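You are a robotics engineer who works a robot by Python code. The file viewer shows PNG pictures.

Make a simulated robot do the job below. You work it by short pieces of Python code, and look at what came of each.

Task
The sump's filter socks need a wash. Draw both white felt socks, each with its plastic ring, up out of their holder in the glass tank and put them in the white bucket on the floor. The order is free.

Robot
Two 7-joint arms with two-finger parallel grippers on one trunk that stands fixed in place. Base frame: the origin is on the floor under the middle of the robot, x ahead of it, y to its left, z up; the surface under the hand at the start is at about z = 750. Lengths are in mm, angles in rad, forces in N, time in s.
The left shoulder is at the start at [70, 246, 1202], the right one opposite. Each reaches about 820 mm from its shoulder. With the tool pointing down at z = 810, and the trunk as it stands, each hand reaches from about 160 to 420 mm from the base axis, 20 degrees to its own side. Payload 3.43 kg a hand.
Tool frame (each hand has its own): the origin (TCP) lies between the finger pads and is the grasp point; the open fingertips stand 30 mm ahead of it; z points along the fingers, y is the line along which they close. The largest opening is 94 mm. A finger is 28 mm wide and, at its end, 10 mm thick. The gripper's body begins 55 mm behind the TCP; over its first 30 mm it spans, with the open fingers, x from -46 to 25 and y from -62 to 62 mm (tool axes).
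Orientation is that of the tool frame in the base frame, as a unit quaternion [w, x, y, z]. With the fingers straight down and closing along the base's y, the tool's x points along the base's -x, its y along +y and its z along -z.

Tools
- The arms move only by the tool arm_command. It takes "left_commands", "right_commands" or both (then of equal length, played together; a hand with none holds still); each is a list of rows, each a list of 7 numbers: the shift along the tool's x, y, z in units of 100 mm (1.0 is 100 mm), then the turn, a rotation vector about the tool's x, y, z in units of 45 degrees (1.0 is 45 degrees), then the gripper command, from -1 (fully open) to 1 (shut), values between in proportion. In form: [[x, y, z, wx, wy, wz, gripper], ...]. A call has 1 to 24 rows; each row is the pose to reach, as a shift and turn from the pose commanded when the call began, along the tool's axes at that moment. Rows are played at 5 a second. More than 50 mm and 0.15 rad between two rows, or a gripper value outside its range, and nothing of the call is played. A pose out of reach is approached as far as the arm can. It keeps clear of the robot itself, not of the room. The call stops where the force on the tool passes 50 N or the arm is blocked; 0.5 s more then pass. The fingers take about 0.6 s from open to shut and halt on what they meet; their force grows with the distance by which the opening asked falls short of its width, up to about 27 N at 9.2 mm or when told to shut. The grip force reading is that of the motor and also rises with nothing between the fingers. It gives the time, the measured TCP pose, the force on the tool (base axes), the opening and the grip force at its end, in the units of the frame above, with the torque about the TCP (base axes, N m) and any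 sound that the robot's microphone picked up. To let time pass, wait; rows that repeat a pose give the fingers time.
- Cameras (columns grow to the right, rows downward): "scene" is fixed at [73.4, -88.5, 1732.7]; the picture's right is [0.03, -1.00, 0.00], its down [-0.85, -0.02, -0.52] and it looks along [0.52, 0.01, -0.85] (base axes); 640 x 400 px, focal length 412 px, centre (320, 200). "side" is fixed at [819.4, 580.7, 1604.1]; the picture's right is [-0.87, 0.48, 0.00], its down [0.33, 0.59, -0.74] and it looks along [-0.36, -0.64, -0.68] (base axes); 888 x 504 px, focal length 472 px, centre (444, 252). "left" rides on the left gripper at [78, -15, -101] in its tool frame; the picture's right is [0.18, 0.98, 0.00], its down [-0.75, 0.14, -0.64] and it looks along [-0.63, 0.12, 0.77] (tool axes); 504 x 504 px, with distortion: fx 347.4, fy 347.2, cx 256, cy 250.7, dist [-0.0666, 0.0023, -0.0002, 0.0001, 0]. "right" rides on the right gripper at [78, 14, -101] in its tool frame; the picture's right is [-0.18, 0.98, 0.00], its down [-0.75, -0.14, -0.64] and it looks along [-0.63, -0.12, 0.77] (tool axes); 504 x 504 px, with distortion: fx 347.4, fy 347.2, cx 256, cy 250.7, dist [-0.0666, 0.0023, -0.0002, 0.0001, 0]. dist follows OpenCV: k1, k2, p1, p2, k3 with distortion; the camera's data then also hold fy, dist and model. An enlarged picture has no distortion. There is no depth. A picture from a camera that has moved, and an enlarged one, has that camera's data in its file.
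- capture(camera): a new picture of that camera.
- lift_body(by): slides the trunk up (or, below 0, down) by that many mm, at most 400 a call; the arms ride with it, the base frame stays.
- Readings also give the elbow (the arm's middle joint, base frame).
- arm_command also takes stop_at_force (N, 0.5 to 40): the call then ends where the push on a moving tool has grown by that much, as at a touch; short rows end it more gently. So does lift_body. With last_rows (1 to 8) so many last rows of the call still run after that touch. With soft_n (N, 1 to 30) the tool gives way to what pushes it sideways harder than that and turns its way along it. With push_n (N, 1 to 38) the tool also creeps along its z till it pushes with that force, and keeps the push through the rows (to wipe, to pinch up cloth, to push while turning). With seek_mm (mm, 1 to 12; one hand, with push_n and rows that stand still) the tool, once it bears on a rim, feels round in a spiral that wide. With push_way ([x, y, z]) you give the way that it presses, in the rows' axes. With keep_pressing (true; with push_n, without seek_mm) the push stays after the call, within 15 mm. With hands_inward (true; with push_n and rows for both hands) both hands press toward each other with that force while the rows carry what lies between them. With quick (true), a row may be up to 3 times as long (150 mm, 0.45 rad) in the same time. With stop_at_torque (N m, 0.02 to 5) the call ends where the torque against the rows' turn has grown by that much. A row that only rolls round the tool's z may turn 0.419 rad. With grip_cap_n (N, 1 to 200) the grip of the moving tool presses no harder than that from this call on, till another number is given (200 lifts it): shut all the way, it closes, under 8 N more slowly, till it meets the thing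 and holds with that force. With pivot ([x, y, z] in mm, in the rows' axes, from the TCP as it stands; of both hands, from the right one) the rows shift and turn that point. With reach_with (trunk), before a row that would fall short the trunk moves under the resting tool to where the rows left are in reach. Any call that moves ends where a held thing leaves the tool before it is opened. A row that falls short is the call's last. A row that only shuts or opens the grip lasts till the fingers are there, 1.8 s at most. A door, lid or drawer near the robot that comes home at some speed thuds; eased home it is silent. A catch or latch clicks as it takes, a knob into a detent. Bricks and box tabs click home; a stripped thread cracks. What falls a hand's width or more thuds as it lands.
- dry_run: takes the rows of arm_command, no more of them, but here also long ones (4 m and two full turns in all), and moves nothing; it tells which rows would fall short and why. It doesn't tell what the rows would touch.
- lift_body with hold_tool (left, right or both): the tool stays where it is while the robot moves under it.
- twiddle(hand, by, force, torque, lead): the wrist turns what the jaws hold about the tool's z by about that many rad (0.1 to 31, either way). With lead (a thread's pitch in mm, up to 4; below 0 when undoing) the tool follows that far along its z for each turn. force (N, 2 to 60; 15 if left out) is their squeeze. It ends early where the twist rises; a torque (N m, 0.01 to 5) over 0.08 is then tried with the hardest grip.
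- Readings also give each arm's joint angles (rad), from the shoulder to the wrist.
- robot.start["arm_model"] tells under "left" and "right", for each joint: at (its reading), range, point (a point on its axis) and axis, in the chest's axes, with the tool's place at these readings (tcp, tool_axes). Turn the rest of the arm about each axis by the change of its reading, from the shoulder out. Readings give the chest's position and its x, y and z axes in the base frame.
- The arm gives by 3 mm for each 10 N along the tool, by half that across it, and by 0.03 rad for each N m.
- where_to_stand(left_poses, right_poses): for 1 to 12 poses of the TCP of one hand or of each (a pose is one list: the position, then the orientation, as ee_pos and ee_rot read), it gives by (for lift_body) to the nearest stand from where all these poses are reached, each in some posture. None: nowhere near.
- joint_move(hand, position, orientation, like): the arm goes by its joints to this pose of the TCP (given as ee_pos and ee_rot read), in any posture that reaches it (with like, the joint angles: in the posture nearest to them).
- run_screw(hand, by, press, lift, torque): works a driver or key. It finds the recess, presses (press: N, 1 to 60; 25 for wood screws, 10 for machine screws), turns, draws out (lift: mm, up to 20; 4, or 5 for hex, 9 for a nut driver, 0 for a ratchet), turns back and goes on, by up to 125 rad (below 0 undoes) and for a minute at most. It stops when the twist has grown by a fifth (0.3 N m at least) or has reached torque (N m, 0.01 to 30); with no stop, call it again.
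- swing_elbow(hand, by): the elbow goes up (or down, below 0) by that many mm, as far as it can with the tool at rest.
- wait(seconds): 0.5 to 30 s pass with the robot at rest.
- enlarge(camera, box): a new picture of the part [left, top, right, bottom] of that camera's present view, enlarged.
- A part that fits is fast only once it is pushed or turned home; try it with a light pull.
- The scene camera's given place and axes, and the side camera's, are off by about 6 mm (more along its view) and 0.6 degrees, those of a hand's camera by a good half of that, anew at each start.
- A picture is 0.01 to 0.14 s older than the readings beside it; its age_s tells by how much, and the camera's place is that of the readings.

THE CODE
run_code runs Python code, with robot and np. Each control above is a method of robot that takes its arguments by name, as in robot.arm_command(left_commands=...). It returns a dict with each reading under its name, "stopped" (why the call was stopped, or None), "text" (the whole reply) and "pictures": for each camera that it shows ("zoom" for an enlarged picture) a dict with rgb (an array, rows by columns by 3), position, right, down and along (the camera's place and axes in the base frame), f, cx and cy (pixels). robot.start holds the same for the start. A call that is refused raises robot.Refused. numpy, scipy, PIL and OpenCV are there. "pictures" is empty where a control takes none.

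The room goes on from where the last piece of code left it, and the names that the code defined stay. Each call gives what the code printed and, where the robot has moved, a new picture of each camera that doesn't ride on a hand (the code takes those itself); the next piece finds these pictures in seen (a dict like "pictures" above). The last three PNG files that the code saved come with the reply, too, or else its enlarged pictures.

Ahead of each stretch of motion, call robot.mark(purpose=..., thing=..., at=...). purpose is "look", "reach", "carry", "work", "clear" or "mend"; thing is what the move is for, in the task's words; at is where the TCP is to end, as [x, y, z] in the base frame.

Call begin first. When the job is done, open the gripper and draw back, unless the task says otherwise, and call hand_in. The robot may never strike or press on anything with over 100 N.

Request:
begin()

```text
The code runs in /workdir/runs/start0.
time_s: 0.0
left_ee_pos: [438.5, 122.0, 1239.7]
left_ee_rot: [0.0, 0.0, 1.0, -0.001]
left_force: [0.6, 0.0, 0.1]
left_wrist_torque: [0.02, -0.04, 0.01]
left_width: 94.1
left_grasp_force: 0.1
left_joint angles: [2.754, 0.438, 0.794, 1.738, -0.047, -1.738, 1.33]
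left_elbow: [191.9, 350.5, 1445.5]
right_ee_pos: [522.3, -266.4, 1290.3]
right_ee_rot: [0.0, 0.0, 1.0, 0.0]
right_force: [-0.6, 0.9, 0.7]
right_wrist_torque: [0.02, -0.01, 0.01]
right_width: 94.2
right_grasp_force: 0.0
right_joint angles: [2.808, 0.237, 0.225, 1.307, 2.246, 1.88, 2.69]
right_elbow: [188.3, -308.3, 1459.3]
trunk travel left (down, up): [-782.0, 58.0]
chest position: [-0.1, -0.5, 1203.6]
chest axes: [[1.0, 0.0004, -0.0001], [-0.0004, 1.0, 0.0], [0.0001, 0.0, 1.0]]
at 0 s; pictures: scene, side
```

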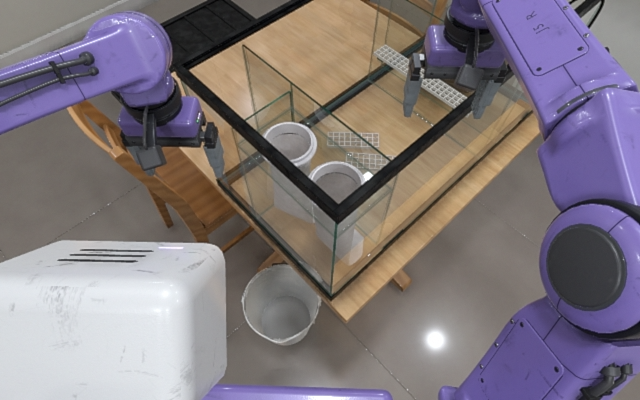

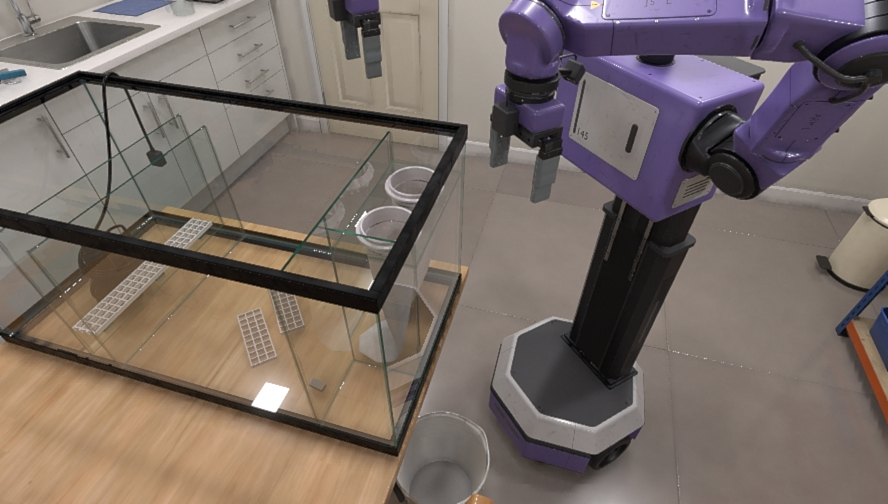

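```python
from PIL import Image
import json
print({k:(v if k not in('pictures',) else None) for k,v in robot.start.items()})
for c,p in robot.start['pictures'].items():
    print(c,{k:v for k,v in p.items() if k!='rgb'})
z1=robot.enlarge(camera='scene',box=[230,100,400,270])['pictures']['zoom']
z2=robot.enlarge(camera='side',box=[310,130,480,300])['pictures']['zoom']
for z in (z1,z2): print({k:v for k,v in z.items() if k!='rgb'}, z['rgb'].shape)
```

```text
{'stopped': None, 'text': 'time_s: 0.0\nleft_ee_pos: [438.5, 122.0, 1239.7]\nleft_ee_rot: [0.0, 0.0, 1.0, -0.001]\nleft_force: [0.6, 0.0, 0.1]\nleft_wrist_torque: [0.02, -0.04, 0.01]\nleft_width: 94.1\nleft_grasp_force: 0.1\nleft_joint angles: [2.754, 0.438, 0.794, 1.738, -0.047, -1.738, 1.33]\nleft_elbow: [191.9, 350.5, 1445.5]\nright_ee_pos: [522.3, -266.4, 1290.3]\nright_ee_rot: [0.0, 0.0, 1.0, 0.0]\nright_force: [-0.6, 0.9, 0.7]\nright_wrist_torque: [0.02, -0.01, 0.01]\nright_width: 94.2\nright_grasp_force: 0.0\nright_joint angles: [2.808, 0.237, 0.225, 1.307, 2.246, 1.88, 2.69]\nright_elbow: [188.3, -308.3, 1459.3]\ntrunk travel left (down, up): [-782.0, 58.0]\nchest position: [-0.1, -0.5, 1203.6]\nchest axes: [[1.0, 0.0004, -0.0001], [-0.0004, 1.0, 0.0], [0.0001, 0.0, 1.0]]', 'time_s': 0.0, 'left_ee_pos': [438.5, 122.0, 1239.7], 'left_ee_rot': [0.0, 0.0, 1.0, -0.001], 'left_force': [0.6, 0.0, 0.1], 'left_wrist_torque': [0.02, -0.04, 0.01], 'left_width': 94.1, 'left_grasp_force': 0.1, 'left_joint angles': [2.754, 0.438, 0.794, 1.738, -0.047, -1.738, 1.33], 'left_elbow': [191.9, 350.5, 1445.5], 'right_ee_pos': [522.3, -266.4, 1290.3], 'right_ee_rot': [0.0, 0.0, 1.0, 0.0], 'right_force': [-0.6, 0.9, 0.7], 'right_wrist_torque': [0.02, -0.01, 0.01], 'right_width': 94.2, 'right_grasp_force': 0.0, 'right_joint angles':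 [2.808, 0.237, 0.225, 1.307, 2.246, 1.88, 2.69], 'right_elbow': [188.3, -308.3, 1459.3], 'trunk travel left (down, up)': [-782.0, 58.0], 'chest position': [-0.1, -0.5, 1203.6], 'chest axes': [[1.0, 0.0004, -0.0001], [-0.0004, 1.0, 0.0], [0.0001, 0.0, 1.0]], 'pictures': None, 'arm_model': {'left': {'at': [2.75413, 0.43825, 0.79447, 1.73748, -0.04695, -1.73835, 1.32977], 'range': [[-1.15192, 2.96706], [-0.40143, 2.56563], [-2.56563, 2.56563], [0.03491, 2.51327], [-2.86234, 2.86234], [-2.86234, 2.86234], [-3.00197, 3.00197]], 'point': [[69.8, 177.1, 0.1], [69.8, 246.3, 0.1], [99.6, 283.2, 72.9], [191.5, 350.0, 243.3], [279.7, 283.6, 254.6], [438.0, 122.6, 226.5], [438.1, 122.6, 171.5]], 'axis': [[0.0, -1.0, 0.0], [-0.9259, 0.0, 0.3778], [-0.3421, -0.4245, -0.8384], [0.5483, 0.6344, -0.5449], [-0.6958, 0.7075, 0.1237], [-0.8411, -0.2075, 0.4995], [-0.0011, 0.001, 1.0]], 'slides': [False, False, False, False, False, False, False], 'tcp': [438.2, 122.5, 36.5], 'tool_axes': [[-1.0, -0.0016, -0.0011], [-0.0016, 1.0, -0.001], [0.0011, -0.001, -1.0]]}, 'right': {'at': [2.80789, 0.23771, 0.22497, 1.30795, 2.24676, 1.88042, 2.68938], 'range': [[-1.15192, 2.96706], [-0.40143, 2.56563], [-2.56563, 2.56563], [0.03491, 2.51327], [-2.86234, 2.86234], [-2.86234, 2.86234], [-3.00197, 3.00197]], 'point': [[69.8, -177.0, 0.1], [69.8, -246.2, 0.1], [97.5, -266.7, 79.8], [189.8, -308.0, 258.0], [297.5, -300.5, 284.1], [522.4, -266.8, 279.1], [522.4, -266.8, 224.1]], 'axis': [[0.0, -1.0, 0.0], [0.9449, 0.0, -0.3274], [0.3182, -0.2355, 0.9183], [-0.1357, 0.9474, 0.2899], [0.9887, 0.1482, -0.0216], [0.3782, 0.779, -0.5001], [0.0002, 0.0, -1.0]], 'slides': [False, False, False, False, False, False, False], 'tcp': [522.4, -266.8, 89.1], 'tool_axes': [[-1.0, -0.0004, -0.0002], [-0.0004, 1.0, 0.0],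 [0.0002, 0.0, -1.0]]}}}
scene {'position': array([  73.4,  -88.5, 1732.7]), 'right': array([ 0.026 , -0.9997,  0.    ]), 'down': array([-0.852 , -0.0222, -0.5231]), 'along': array([ 0.5229,  0.0136, -0.8523]), 'f': 412.2, 'cx': 320.0, 'cy': 200.0, 'age_s': 0.091}
right {'position': array([ 444.3, -252.4, 1391.7]), 'right': array([1.832e-01, 9.831e-01, 1.000e-04]), 'down': array([ 0.754 , -0.1407,  0.6416]), 'along': array([ 0.6308, -0.1174, -0.767 ]), 'f': 347.4, 'cx': 256.0, 'cy': 250.7, 'fy': 347.2, 'dist': array([-0.0666,  0.0023, -0.0002,  0.0001,  0.    ]), 'model': 'radial', 'age_s': 0.097}
left {'position': array([ 362.3,  105.8, 1340. ]), 'right': array([-1.868e-01,  9.824e-01, -4.000e-04]), 'down': array([0.7525, 0.1433, 0.6429]), 'along': array([ 0.6316,  0.1198, -0.766 ]), 'f': 347.4, 'cx': 256.0, 'cy': 250.7, 'fy': 347.2, 'dist': array([-0.0666,  0.0023, -0.0002,  0.0001,  0.    ]), 'model': 'radial', 'age_s': 0.104}
side {'position': array([ 819.4,  580.7, 1604.1]), 'right': array([-0.8745,  0.485 ,  0.    ]), 'down': array([ 0.3285,  0.5923, -0.7357]), 'along': array([-0.3568, -0.6433, -0.6773]), 'f': 472.2, 'cx': 444.0, 'cy': 252.0, 'age_s': 0.109}
{'position': array([  73.4,  -88.5, 1732.7]), 'right': array([ 0.026 , -0.9997,  0.    ]), 'down': array([-0.852 , -0.0222, -0.5231]), 'along': array([ 0.5229,  0.0136, -0.8523]), 'f': 969.8, 'cx': 331.8, 'cy': 235.3, 'age_s': 0.091} (400, 640, 3)
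{'position': array([ 819.4,  580.7, 1604.1]), 'right': array([-0.8745,  0.485 ,  0.    ]), 'down': array([ 0.3285,  0.5923, -0.7357]), 'along': array([-0.3568, -0.6433, -0.6773]), 'f': 1400.0, 'cx': 589.3, 'cy': 361.7, 'age_s': 0.109} (504, 888, 3)
at 0 s; pictures: 002_zoom.png, 003_zoom.png
```

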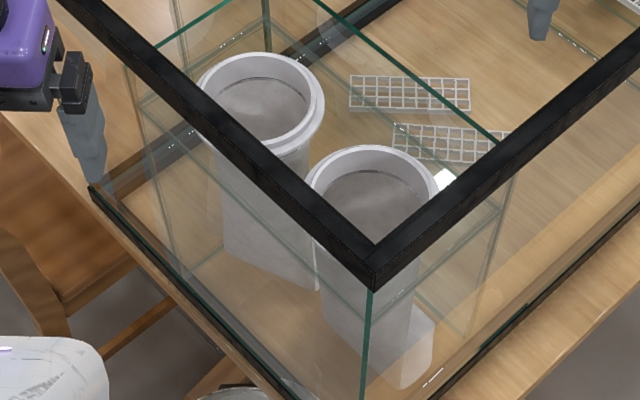

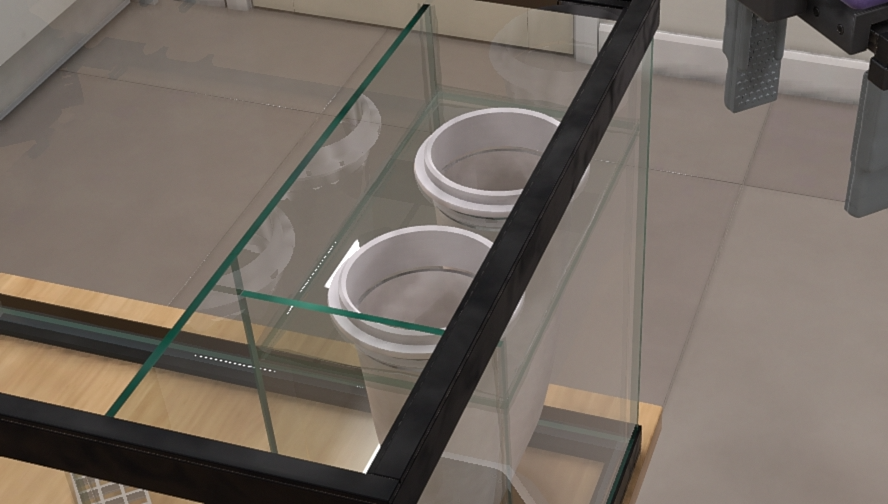

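```python
pl=robot.capture(camera='left')['pictures']['left']
pr=robot.capture(camera='right')['pictures']['right']
Image.fromarray(np.hstack([pl['rgb'],pr['rgb']])).resize((2016,1008),Image.LANCZOS).save('hands.png')
ps=robot.start['pictures']['scene']; pd=robot.start['pictures']['side']
Image.fromarray(ps['rgb']).resize((1920,1200),Image.LANCZOS).save('scene3.png')
Image.fromarray(pd['rgb']).resize((1776,1008),Image.LANCZOS).save('side2.png')
```

```text
at 0 s; pictures: scene3.png, side2.png
```

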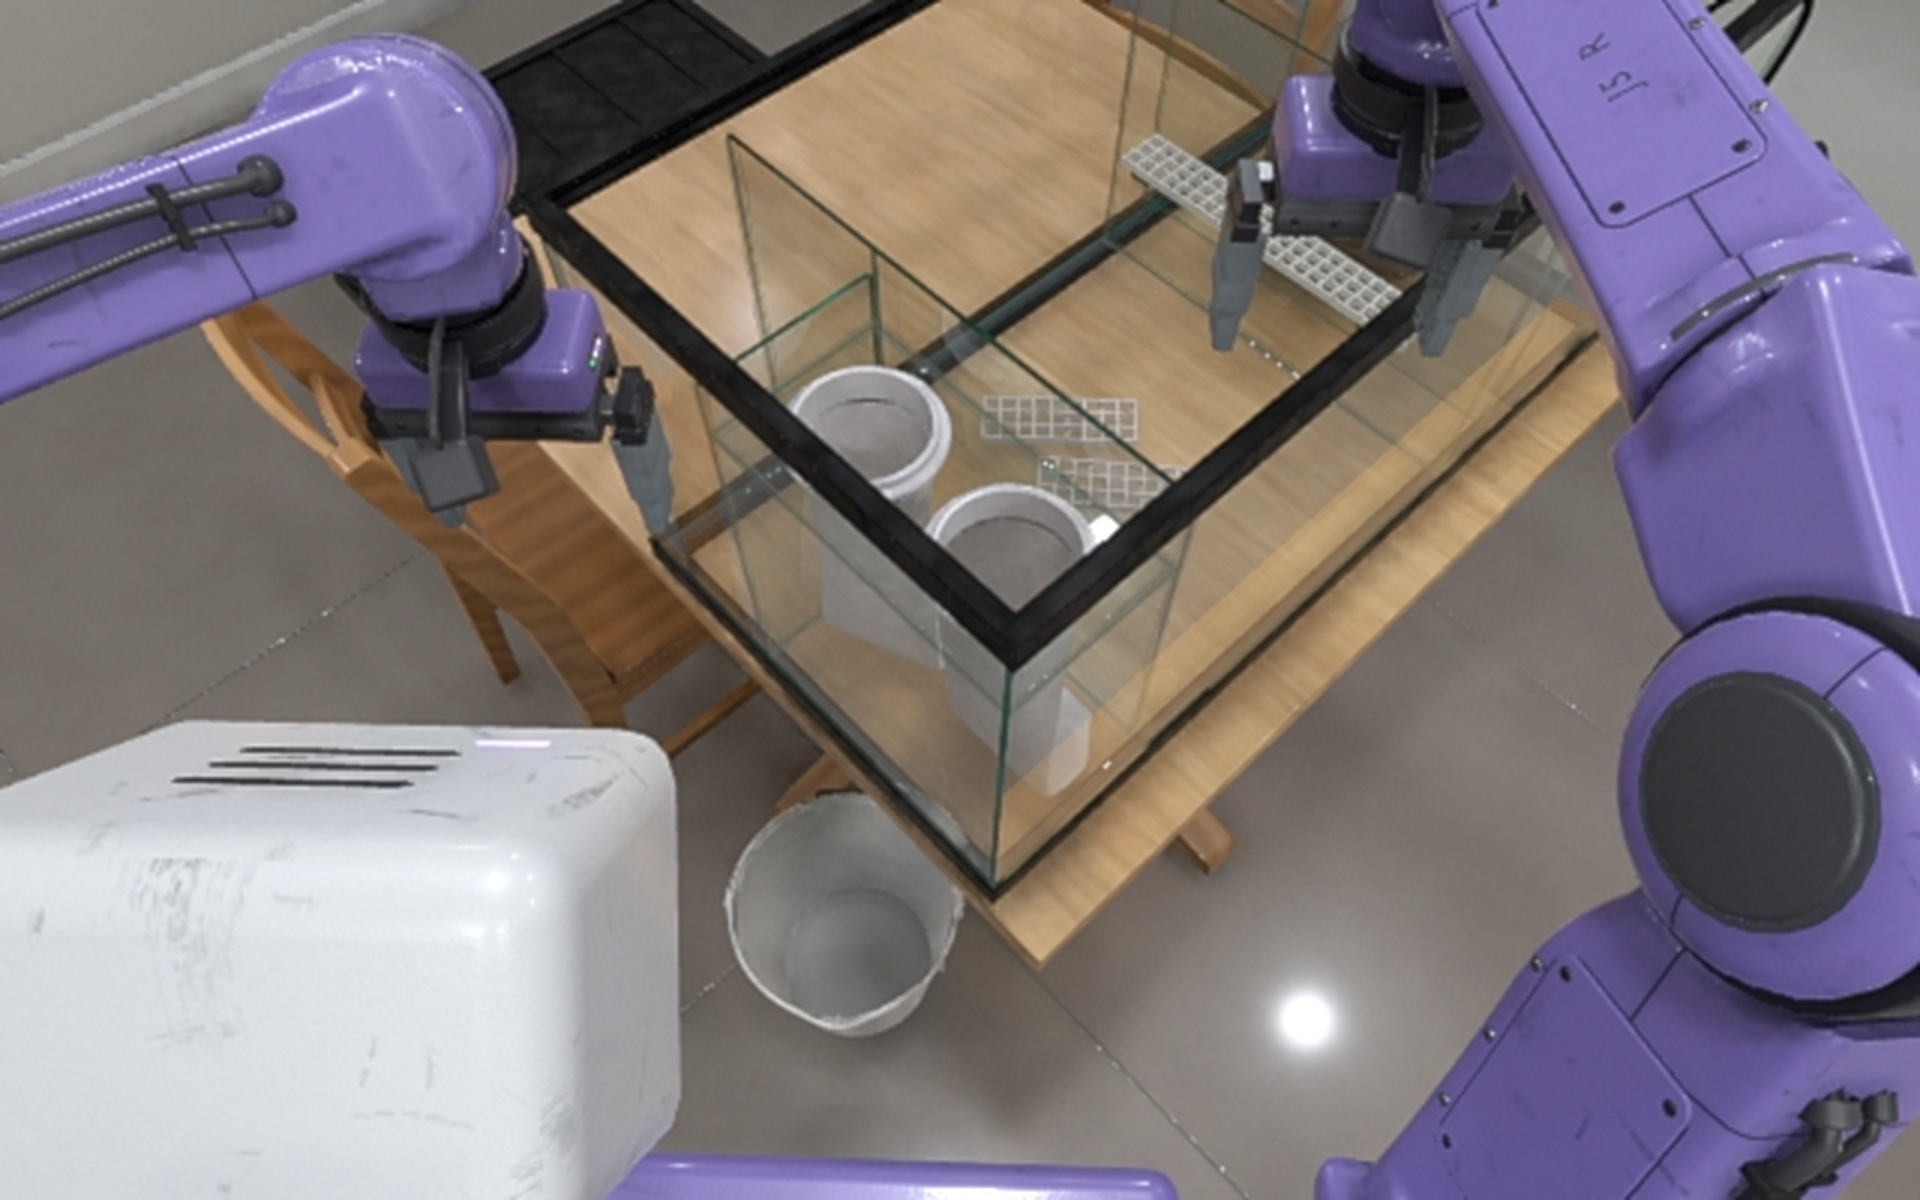

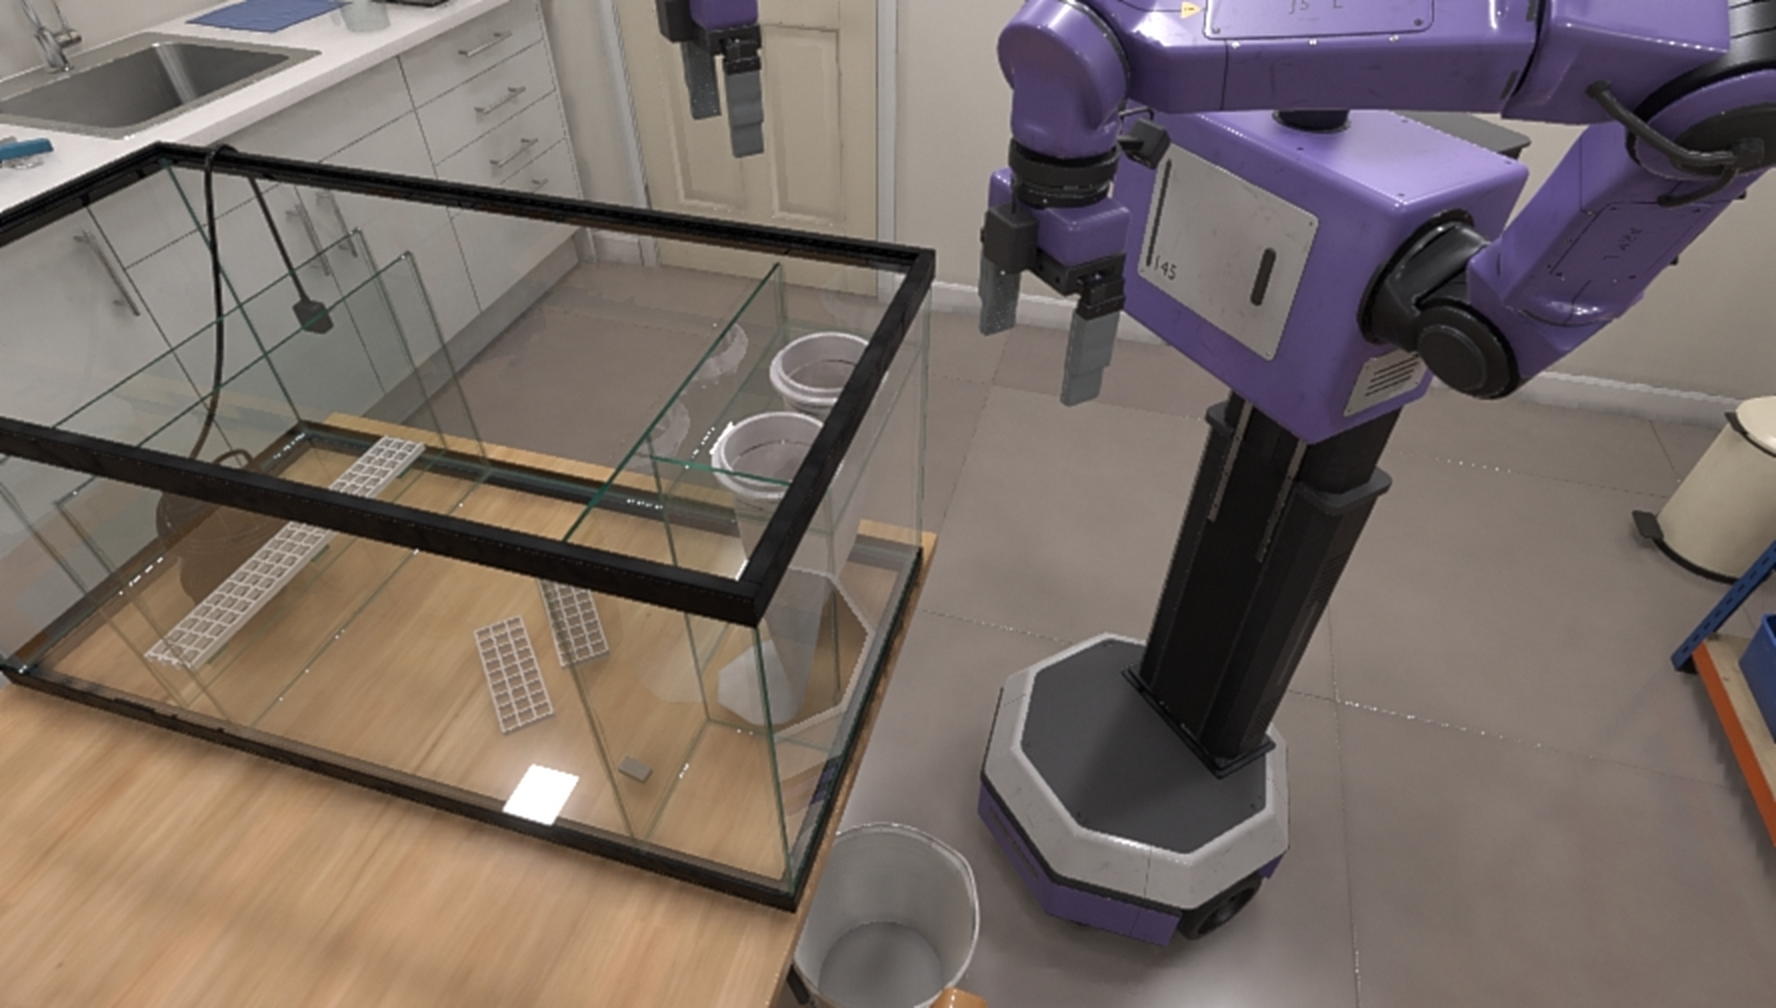

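View /workdir/runs/start0/hands.png

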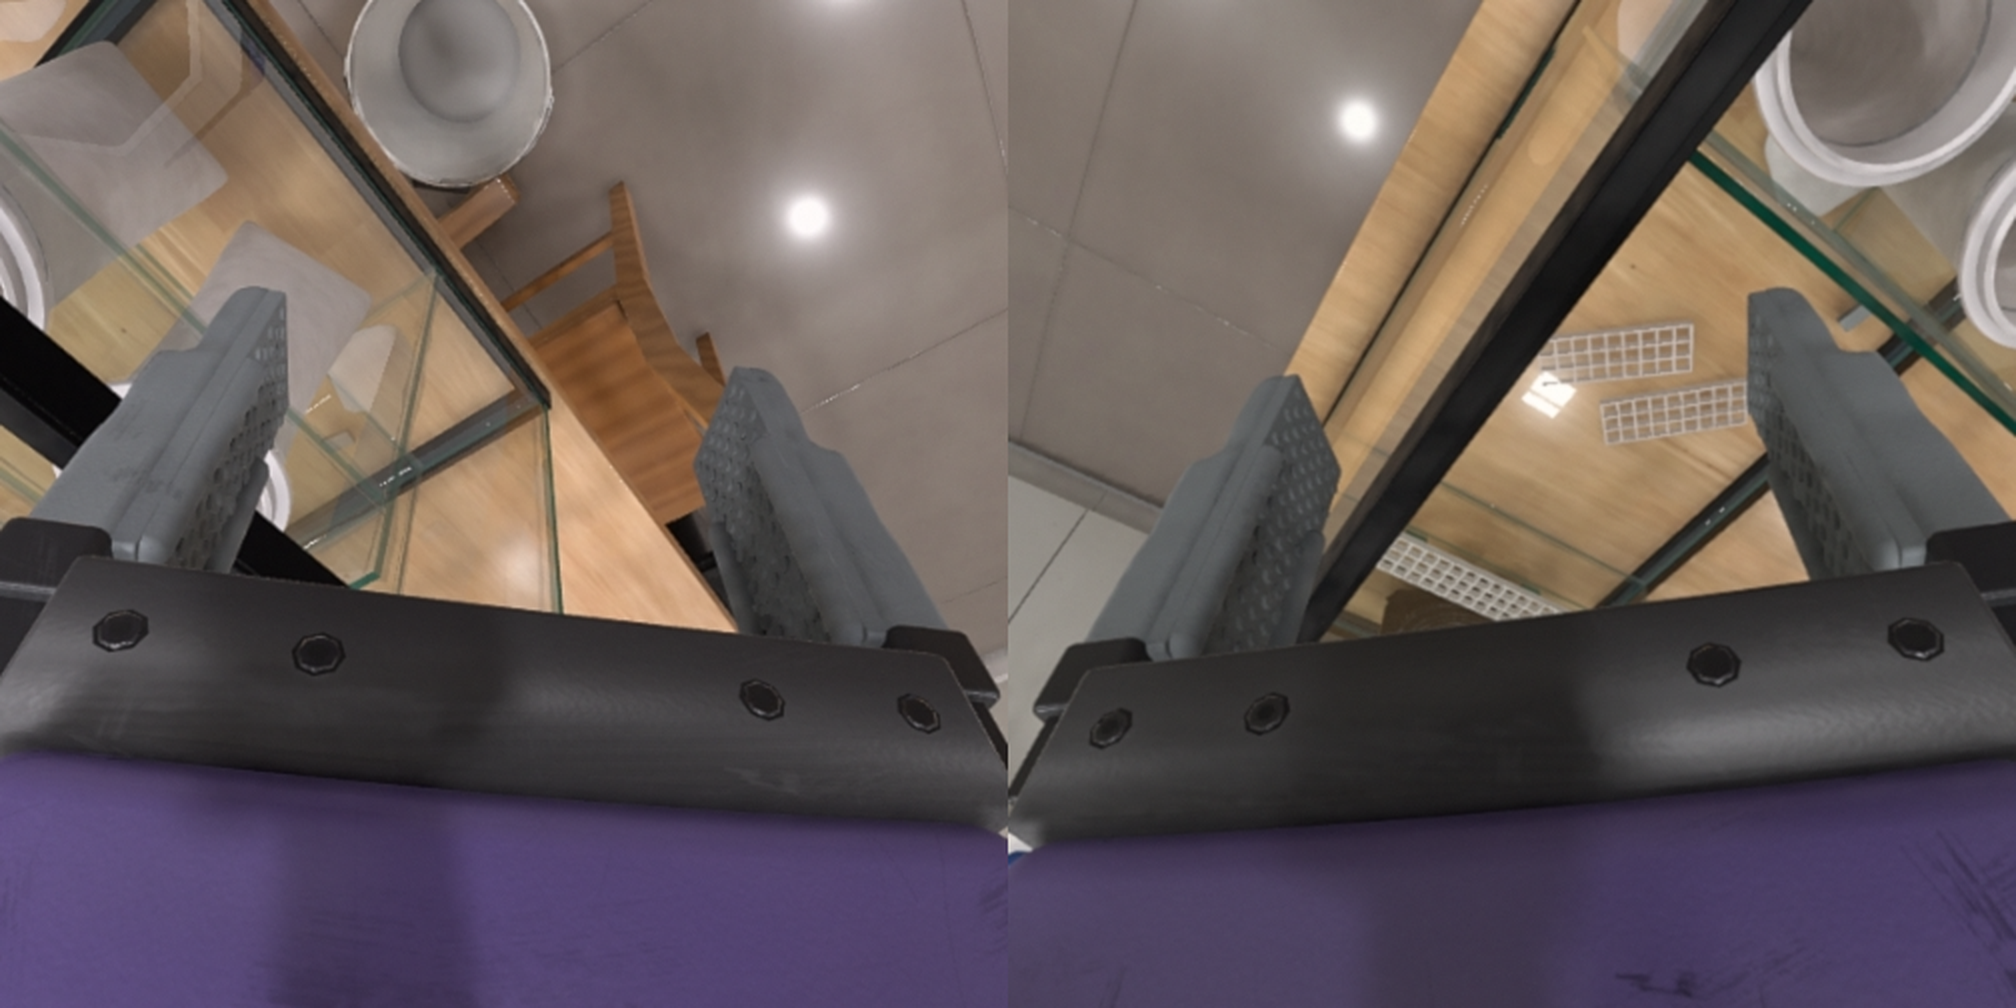

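```python
import cv2
from scipy.spatial.transform import Rotation as Rot
from scipy.optimize import least_squares
np.set_printoptions(precision=3,suppress=True,linewidth=160)
def ray(p,u,v):
    if 'dist' in p and p['dist'] is not None:
        K=np.array([[p['f'],0,p['cx']],[0,p.get('fy',p['f']),p['cy']],[0,0,1]])
        x,y=cv2.undistortPoints(np.array([[[u,v]]],float),K,np.array(p['dist'],float))[0,0]
    else: x,y=(u-p['cx'])/p['f'],(v-p['cy'])/p['f']
    d=x*p['right']+y*p['down']+p['along']
    return np.array(p['position']),d/np.linalg.norm(d)
def proj(p,X):
    X=np.atleast_2d(X)-p['position']
    z=X@p['along'];x=X@p['right']/z;y=X@p['down']/z
    if 'dist' in p and p['dist'] is not None:
        k1,k2,p1,p2,k3=p['dist'];r2=x*x+y*y;s=1+k1*r2+k2*r2*r2
        x,y=x*s+2*p1*x*y+p2*(r2+2*x*x),y*s+p1*(r2+2*y*y)+2*p2*x*y
    return np.c_[x*p['f']+p['cx'],y*p.get('fy',p['f'])+p['cy']]
def atz(p,u,v,z):
    o,d=ray(p,u,v);return o+d*(z-o[2])/d[2]
def tri(*obs):
    A=np.zeros((3,3));b=np.zeros(3);rs=[ray(*o) for o in obs]
    for o,d in rs:
        M=np.eye(3)-np.outer(d,d);A+=M;b+=M@o
    X=np.linalg.solve(A,b)
    return X,[round(float(np.linalg.norm(np.cross(X-o,d))),1) for o,d in rs]
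print('near top corner',tri((ps,1014/3,641/3),(pd,934/2,251/2)))
print('left top corner',tri((ps,522/3,196/3),(pd,757/2,598/2)))
print('near bottom',tri((ps,995/3,901/3),(pd,923/2,550/2)))
print('left bottom',tri((ps,652/3,545/3),(pd,795/2,910/2)))
print('ring A (near)',tri((z1,372,186),(z2,500,151)))
print('ring B (far)',tri((z1,259,98),(z2,427,280)))
print('bucket',tri((ps,843/3,910/3),(pd,885/2,918/2),(pl,449/2,70/2)))
print('bucket bottom',tri((ps,857/3,955/3),(pd,880/2,975/2),(pl,459/2,55/2)))
print('baffle T',tri((ps,872/3,275/3),(z2,243,293)))
print('baffle end',tri((z2,427,6),(pr,(1693-1008)/2,153/2)))
za=robot.enlarge(camera='scene',box=[250,112,378,212])['pictures']['zoom']
zb=robot.enlarge(camera='side',box=[340,155,460,260])['pictures']['zoom']
zc=robot.enlarge(camera='right',box=[320,0,504,184])['pictures']['zoom']
for n,z in (('za',za),('zb',zb),('zc',zc)):
    im=Image.fromarray(z['rgb']);im.resize((im.width*2,im.height*2),Image.LANCZOS).save(n+'.png')
```

```text
near top corner (array([ 388.521, -107.891, 1179.503]), [0.3, 0.3])
left top corner (array([ 707.474,  214.108, 1184.782]), [2.5, 2.5])
near bottom (array([ 384.349, -109.975,  775.554]), [2.6, 2.6])
left bottom (array([712.155, 216.243, 776.177]), [1.0, 1.0])
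ring A (near) (array([ 506.919, -106.854, 1096.967]), [3.4, 3.4])
ring B (far) (array([ 598.97 ,  -12.198, 1093.28 ]), [1.5, 1.5])
bucket (array([529.445,  57.197, 250.496]), [10.7, 5.7, 14.9])
bucket bottom (array([534.693,  55.602,  42.566]), [9.3, 7.3, 12.8])
baffle T (array([ 703.42 ,  -11.024, 1126.631]), [1.4, 1.4])
baffle end (array([ 507.011, -206.711, 1150.424]), [1.4, 1.4])
at 0 s; pictures: za.png, zb.png, zc.png
```

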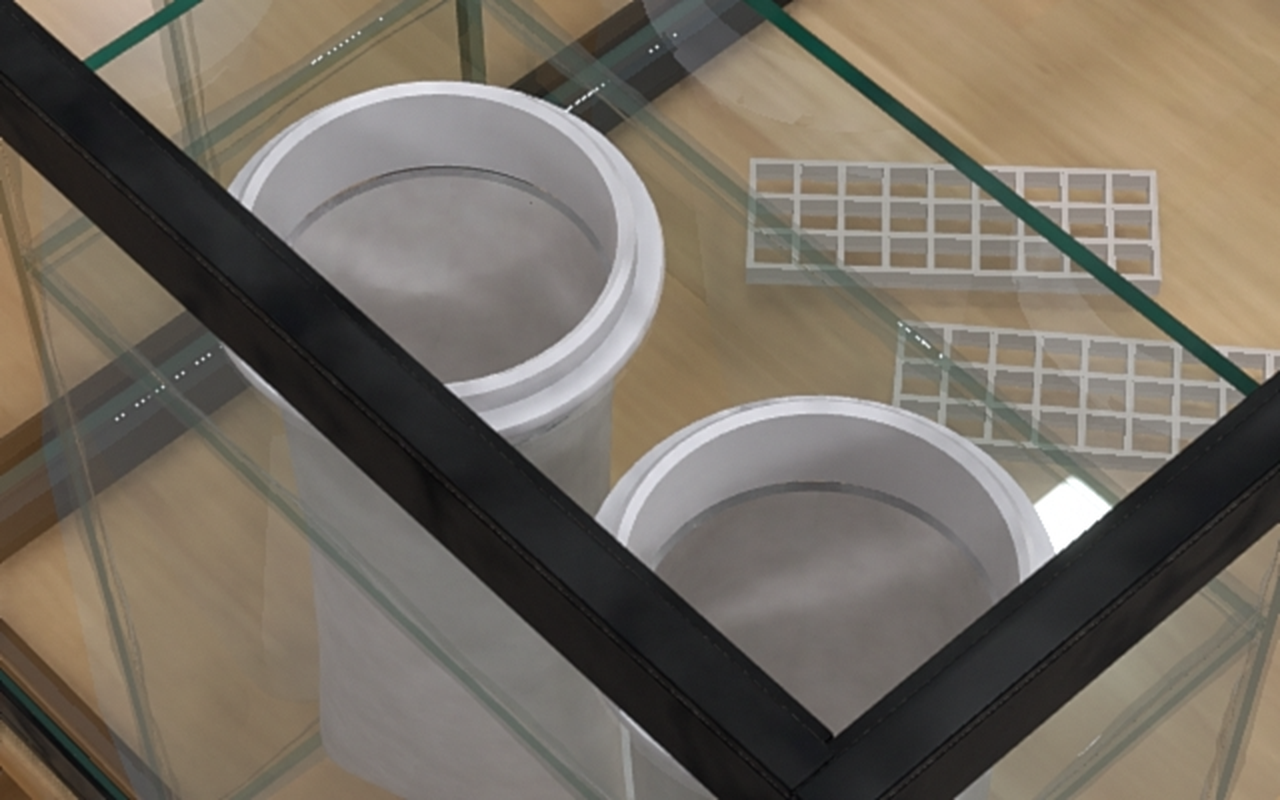

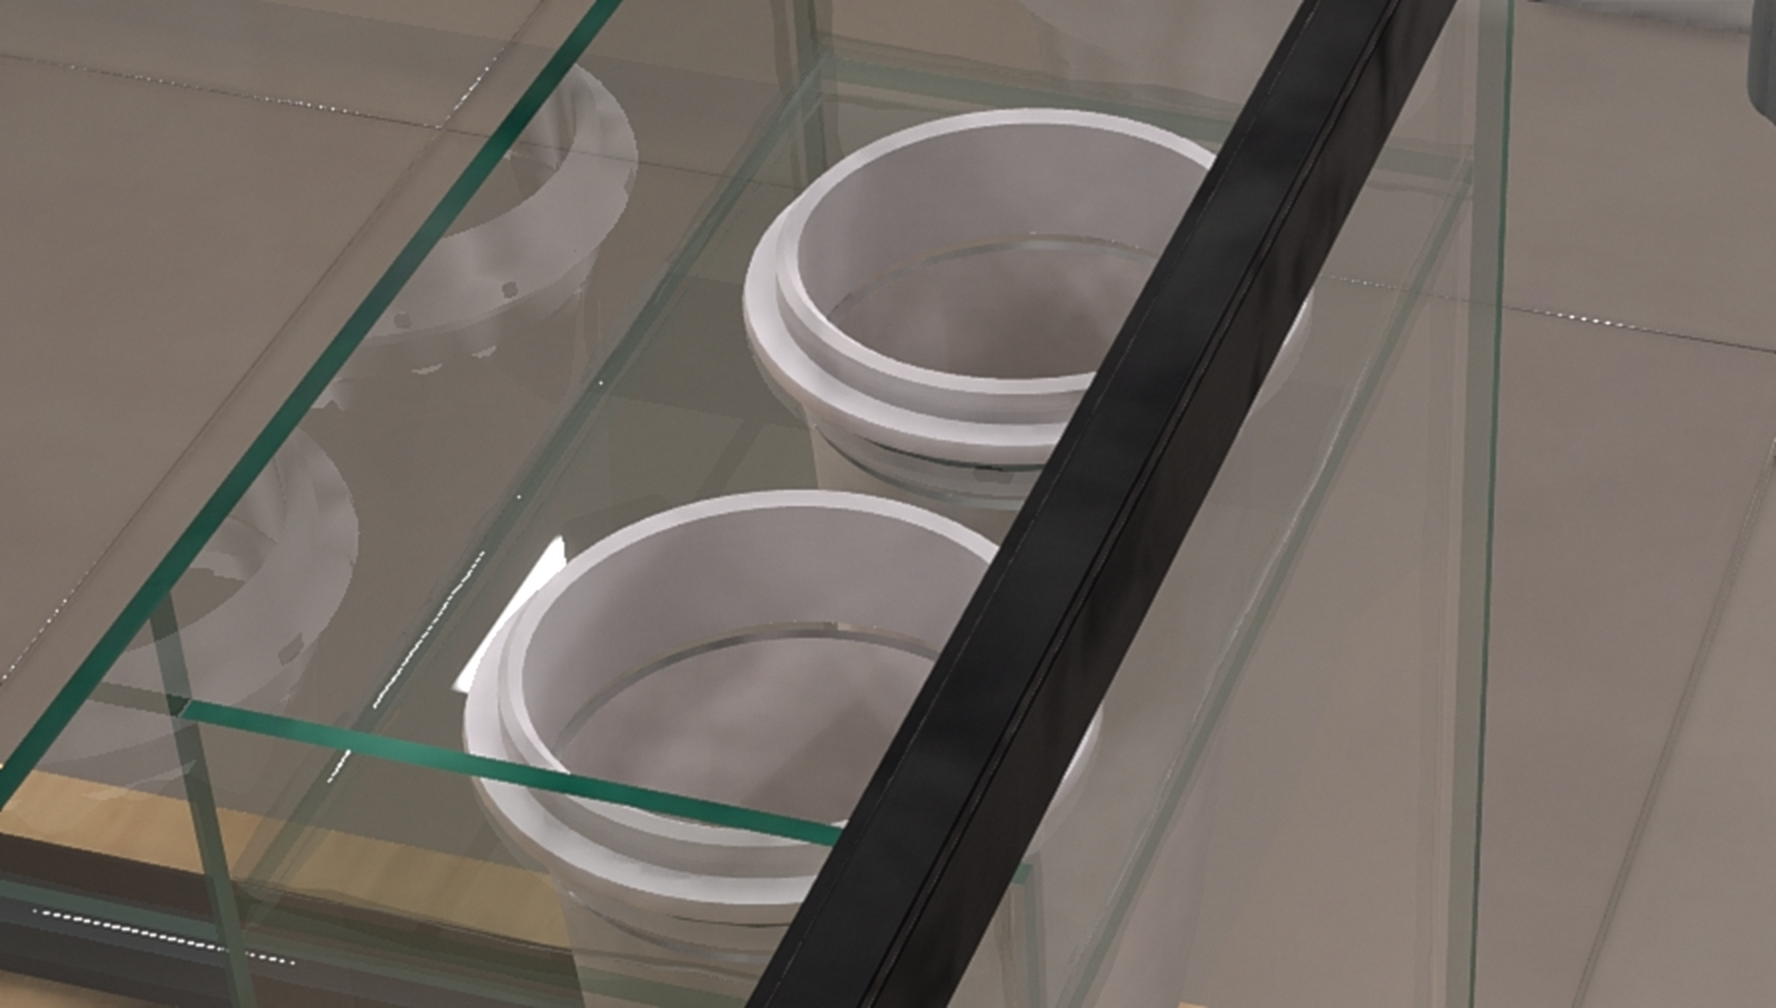

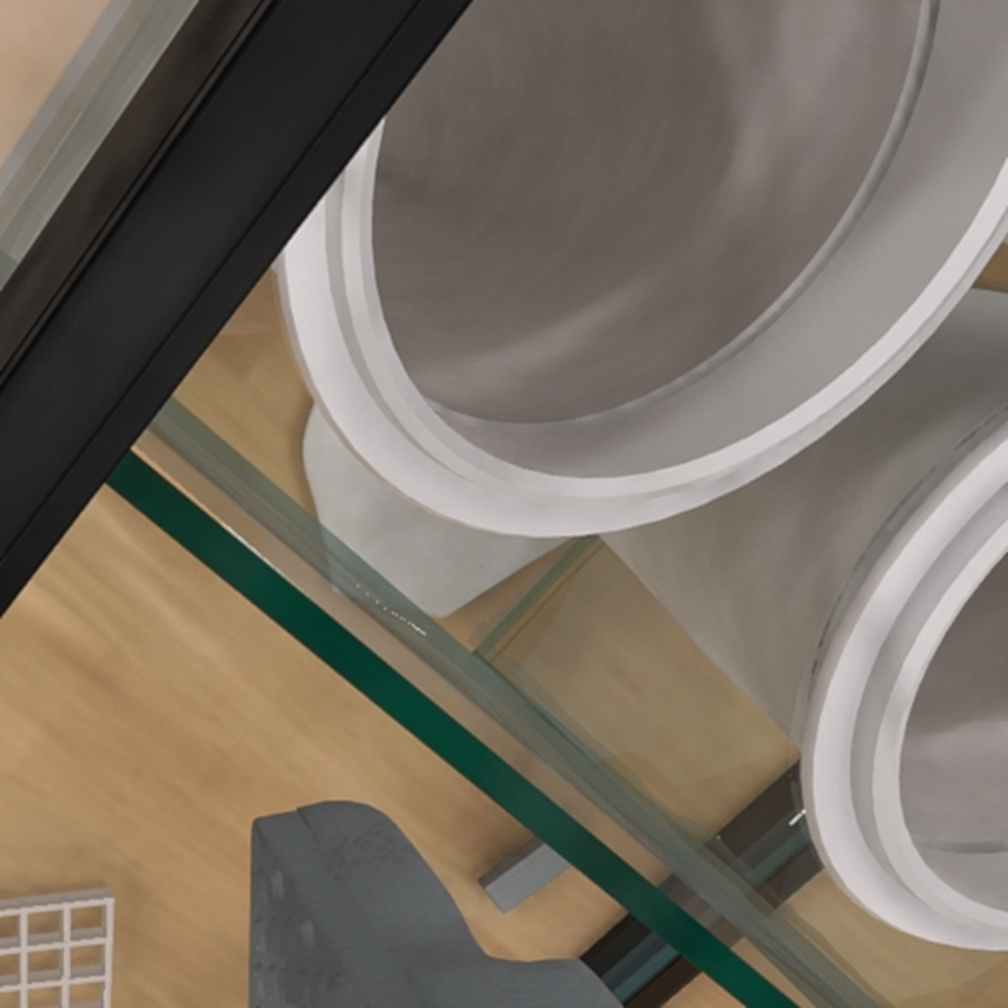

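```python
def circ(c,r,n=720):
    t=np.linspace(0,2*np.pi,n);return np.c_[c[0]+r*np.cos(t),c[1]+r*np.sin(t),np.full(n,c[2])]
def fitc(obs,x0):
    def res(x):
        out=[]
        for p,pts,s in obs:
            for u,v in pts:
                X=atz(p,u/s,v/s,x[2]);out.append(np.hypot(*(X[:2]-x[:2]))-x[3])
        return np.array(out)
    r=least_squares(res,x0);return r.x,np.round(r.fun,1)
oB=[(za,[(445,94),(617,235),(252,210),(450,383),(560,342),(588,164),(340,118)],2),(zb,[(800,505),(523,680),(600,561),(985,566),(566,770),(700,517),(760,826)],2)]
oA=[(za,[(815,413),(630,545),(1018,570),(700,451),(950,457)],2),(zb,[(1040,123),(797,255),(1000,379),(870,168),(1205,176),(860,342)],2),(zc,[(372,220),(580,477),(420,388),(800,402),(1000,178),(384,120)],2)]
print(fitc(oB,[599,-12,1093,47]));print(fitc(oA,[507,-107,1093,47]));print(fitc(oA[:2],[507,-107,1093,47]))
for o in oA+oB:
    P=np.array([atz(o[0],u/2,v/2,1095) for u,v in o[1]])
    r=least_squares(lambda x:np.hypot(*(P[:,:2]-x[:2]).T)-x[2],[*P[:,:2].mean(0),47]);print(r.x)
# tank frame
O=np.array([388.5,-108]);eu=np.array([np.cos(np.radians(45.3)),np.sin(np.radians(45.3))]);ev=np.array([eu[1],-eu[0]])
def T(X):return np.round([(X[:2]-O)@eu,(X[:2]-O)@ev,X[2]],1)
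print('A',T(np.array([507,-107,1095])),'B',T(np.array([599,-12,1095])))
print('rim inner',[T(atz(za,u/2,v/2,1181)) for u,v in [(832,738),(15,0),(1280,372)]])
print('rim outer',[T(atz(za,u/2,v/2,1181)) for u,v in [(0,68),(790,792),(1280,432)]])
print('rim inner side',[T(atz(zb,u/2,v/2,1181)) for u,v in [(1302,0),(747,1008),(1398,0),(875,1008)]])
print('baffle',[T(atz(za,u/2,v/2,1150)) for u,v in [(760,0),(1250,385)]],[T(atz(zb,u/2,v/2,1150)) for u,v in [(608,0),(0,790)]],[T(atz(zc,u/2,v/2,1150)) for u,v in [(120,468),(755,1000)]])
print('cross',[T(atz(za,u/2,v/2,1127)) for u,v in [(90,62),(190,0)]],[T(atz(zb,u/2,v/2,1127)) for u,v in [(188,710),(838,838)]])
print('plate',tri((za,30/2,255/2),(z2,505,398)))
print('plate corner',T(tri((za,1262/2,612/2),(zb,828/2,55/2))[0]))
print('flange',fitc([(za,[(664,260),(640,180),(620,358),(500,428),(228,190)],2),(zb,[(465,715),(520,818),(640,885),(800,906),(1100,715),(490,630)],2)],[599,-12,1085,57]))
print('ring bottom',fitc([(za,[(445,167),(300,232),(600,235),(530,184)],2),(zb,[(820,622),(565,730),(680,642),(935,640)],2)],[599,-12,1065,47]))
print('sock bottom',tri((pl,110/2,42/2),(z1,364,372)),tri((pl,247/2,220/2),(z1,314,291)),tri((pl,372/2,300/2),(z1,224,252)))
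```

```text
(array([ 599.416,  -10.931, 1094.857,   45.505]), array([ 1.4,  0.7,  0.4,  0.4,  1. , -0.3,  0.5, -0.3, -0.8, -0.6, -0.9, -0.3, -0.2, -0.9]))
(array([ 500.427, -111.053, 1090.452,   45.637]), array([ 4.8,  3.1, -1.7,  4.1,  1.7,  0.1,  0.3, -0.9, -1.3, -2. , -0.7,  1.8, -4. , -1.4, -5.1, -2. ,  3.1]))
(array([ 503.029, -108.388, 1093.104,   44.772]), array([ 1. ,  0.5,  1.2, -0.2,  0.6,  0.5, -0.3, -0. , -1.9, -0.5, -0.7]))
[ 501.448 -108.754   45.401]
[ 503.871 -105.439   44.254]
[ 494.322 -114.476   45.483]
[599.319 -10.913  46.083]
[599.582 -11.053  44.8  ]
A [  84.1   83.5 1095. ] B [ 216.3   82.1 1095. ]
rim inner [array([  11.5,   11.6, 1181. ]), array([ 276.5,   16.2, 1181. ]), array([   9.6,  142.5, 1181. ])]
rim outer [array([ 262.5,    1.2, 1181. ]), array([   8.5,   -2.9, 1181. ]), array([  -0.6,  130.7, 1181. ])]
rim inner side [array([ 115.8,   13.5, 1181. ]), array([ 385.6,   15.3, 1181. ]), array([ 111.2,   -2.9, 1181. ]), array([ 380.9,   -1.3, 1181. ])]
baffle [array([ 180.6,  158.7, 1150. ]), array([  24.1,  156.4, 1150. ])] [array([ 102. ,  154.7, 1150. ]), array([ 341.3,  156.9, 1150. ])] [array([  14.6,  155.6, 1150. ]), array([ 151.2,  155.9, 1150. ])]
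cross [array([ 294.9,   41.7, 1127. ]), array([ 293.8,   72.3, 1127. ])] [array([ 291.9,  153.7, 1127. ]), array([ 293. ,   40.1, 1127. ])]
plate (array([ 598.992,   90.743, 1084.9  ]), [0.0, 0.0])
plate corner [   5.   152.4 1081.6]
flange (array([ 598.293,  -10.906, 1088.404,   57.03 ]), array([ 0.9,  0.4, -0.1, -0.9, -0.1, -0.3, -1.3, -0.4,  1.6, -0.1,  0.2]))
ring bottom (array([ 599.397,  -11.751, 1066.623,   45.918]), array([ 1. , -0.7,  0.8,  0.5, -0.6, -1.7, -0.1,  0.8]))
sock bottom (array([ 442.545, -109.768,  888.514]), [1.2, 1.2]) (array([560.482, -56.429, 822.625]), [1.2, 1.2]) (array([600.711,  41.235, 833.983]), [0.0, 0.0])
at 0 s; pictures: none, as the robot has not moved
```

```python
ba=robot.enlarge(camera='scene',box=[200,230,392,350])['pictures']['zoom']
bb=robot.enlarge(camera='side',box=[350,400,534,504])['pictures']['zoom']
bc=robot.enlarge(camera='left',box=[150,0,310,160])['pictures']['zoom']
for n,z in (('ba',ba),('bb',bb),('bc',bc)):
    im=Image.fromarray(z['rgb']);im.resize((im.width*2,im.height*2),Image.LANCZOS).save(n+'.png')
```

```text
at 0 s; pictures: ba.png, bb.png, bc.png
```

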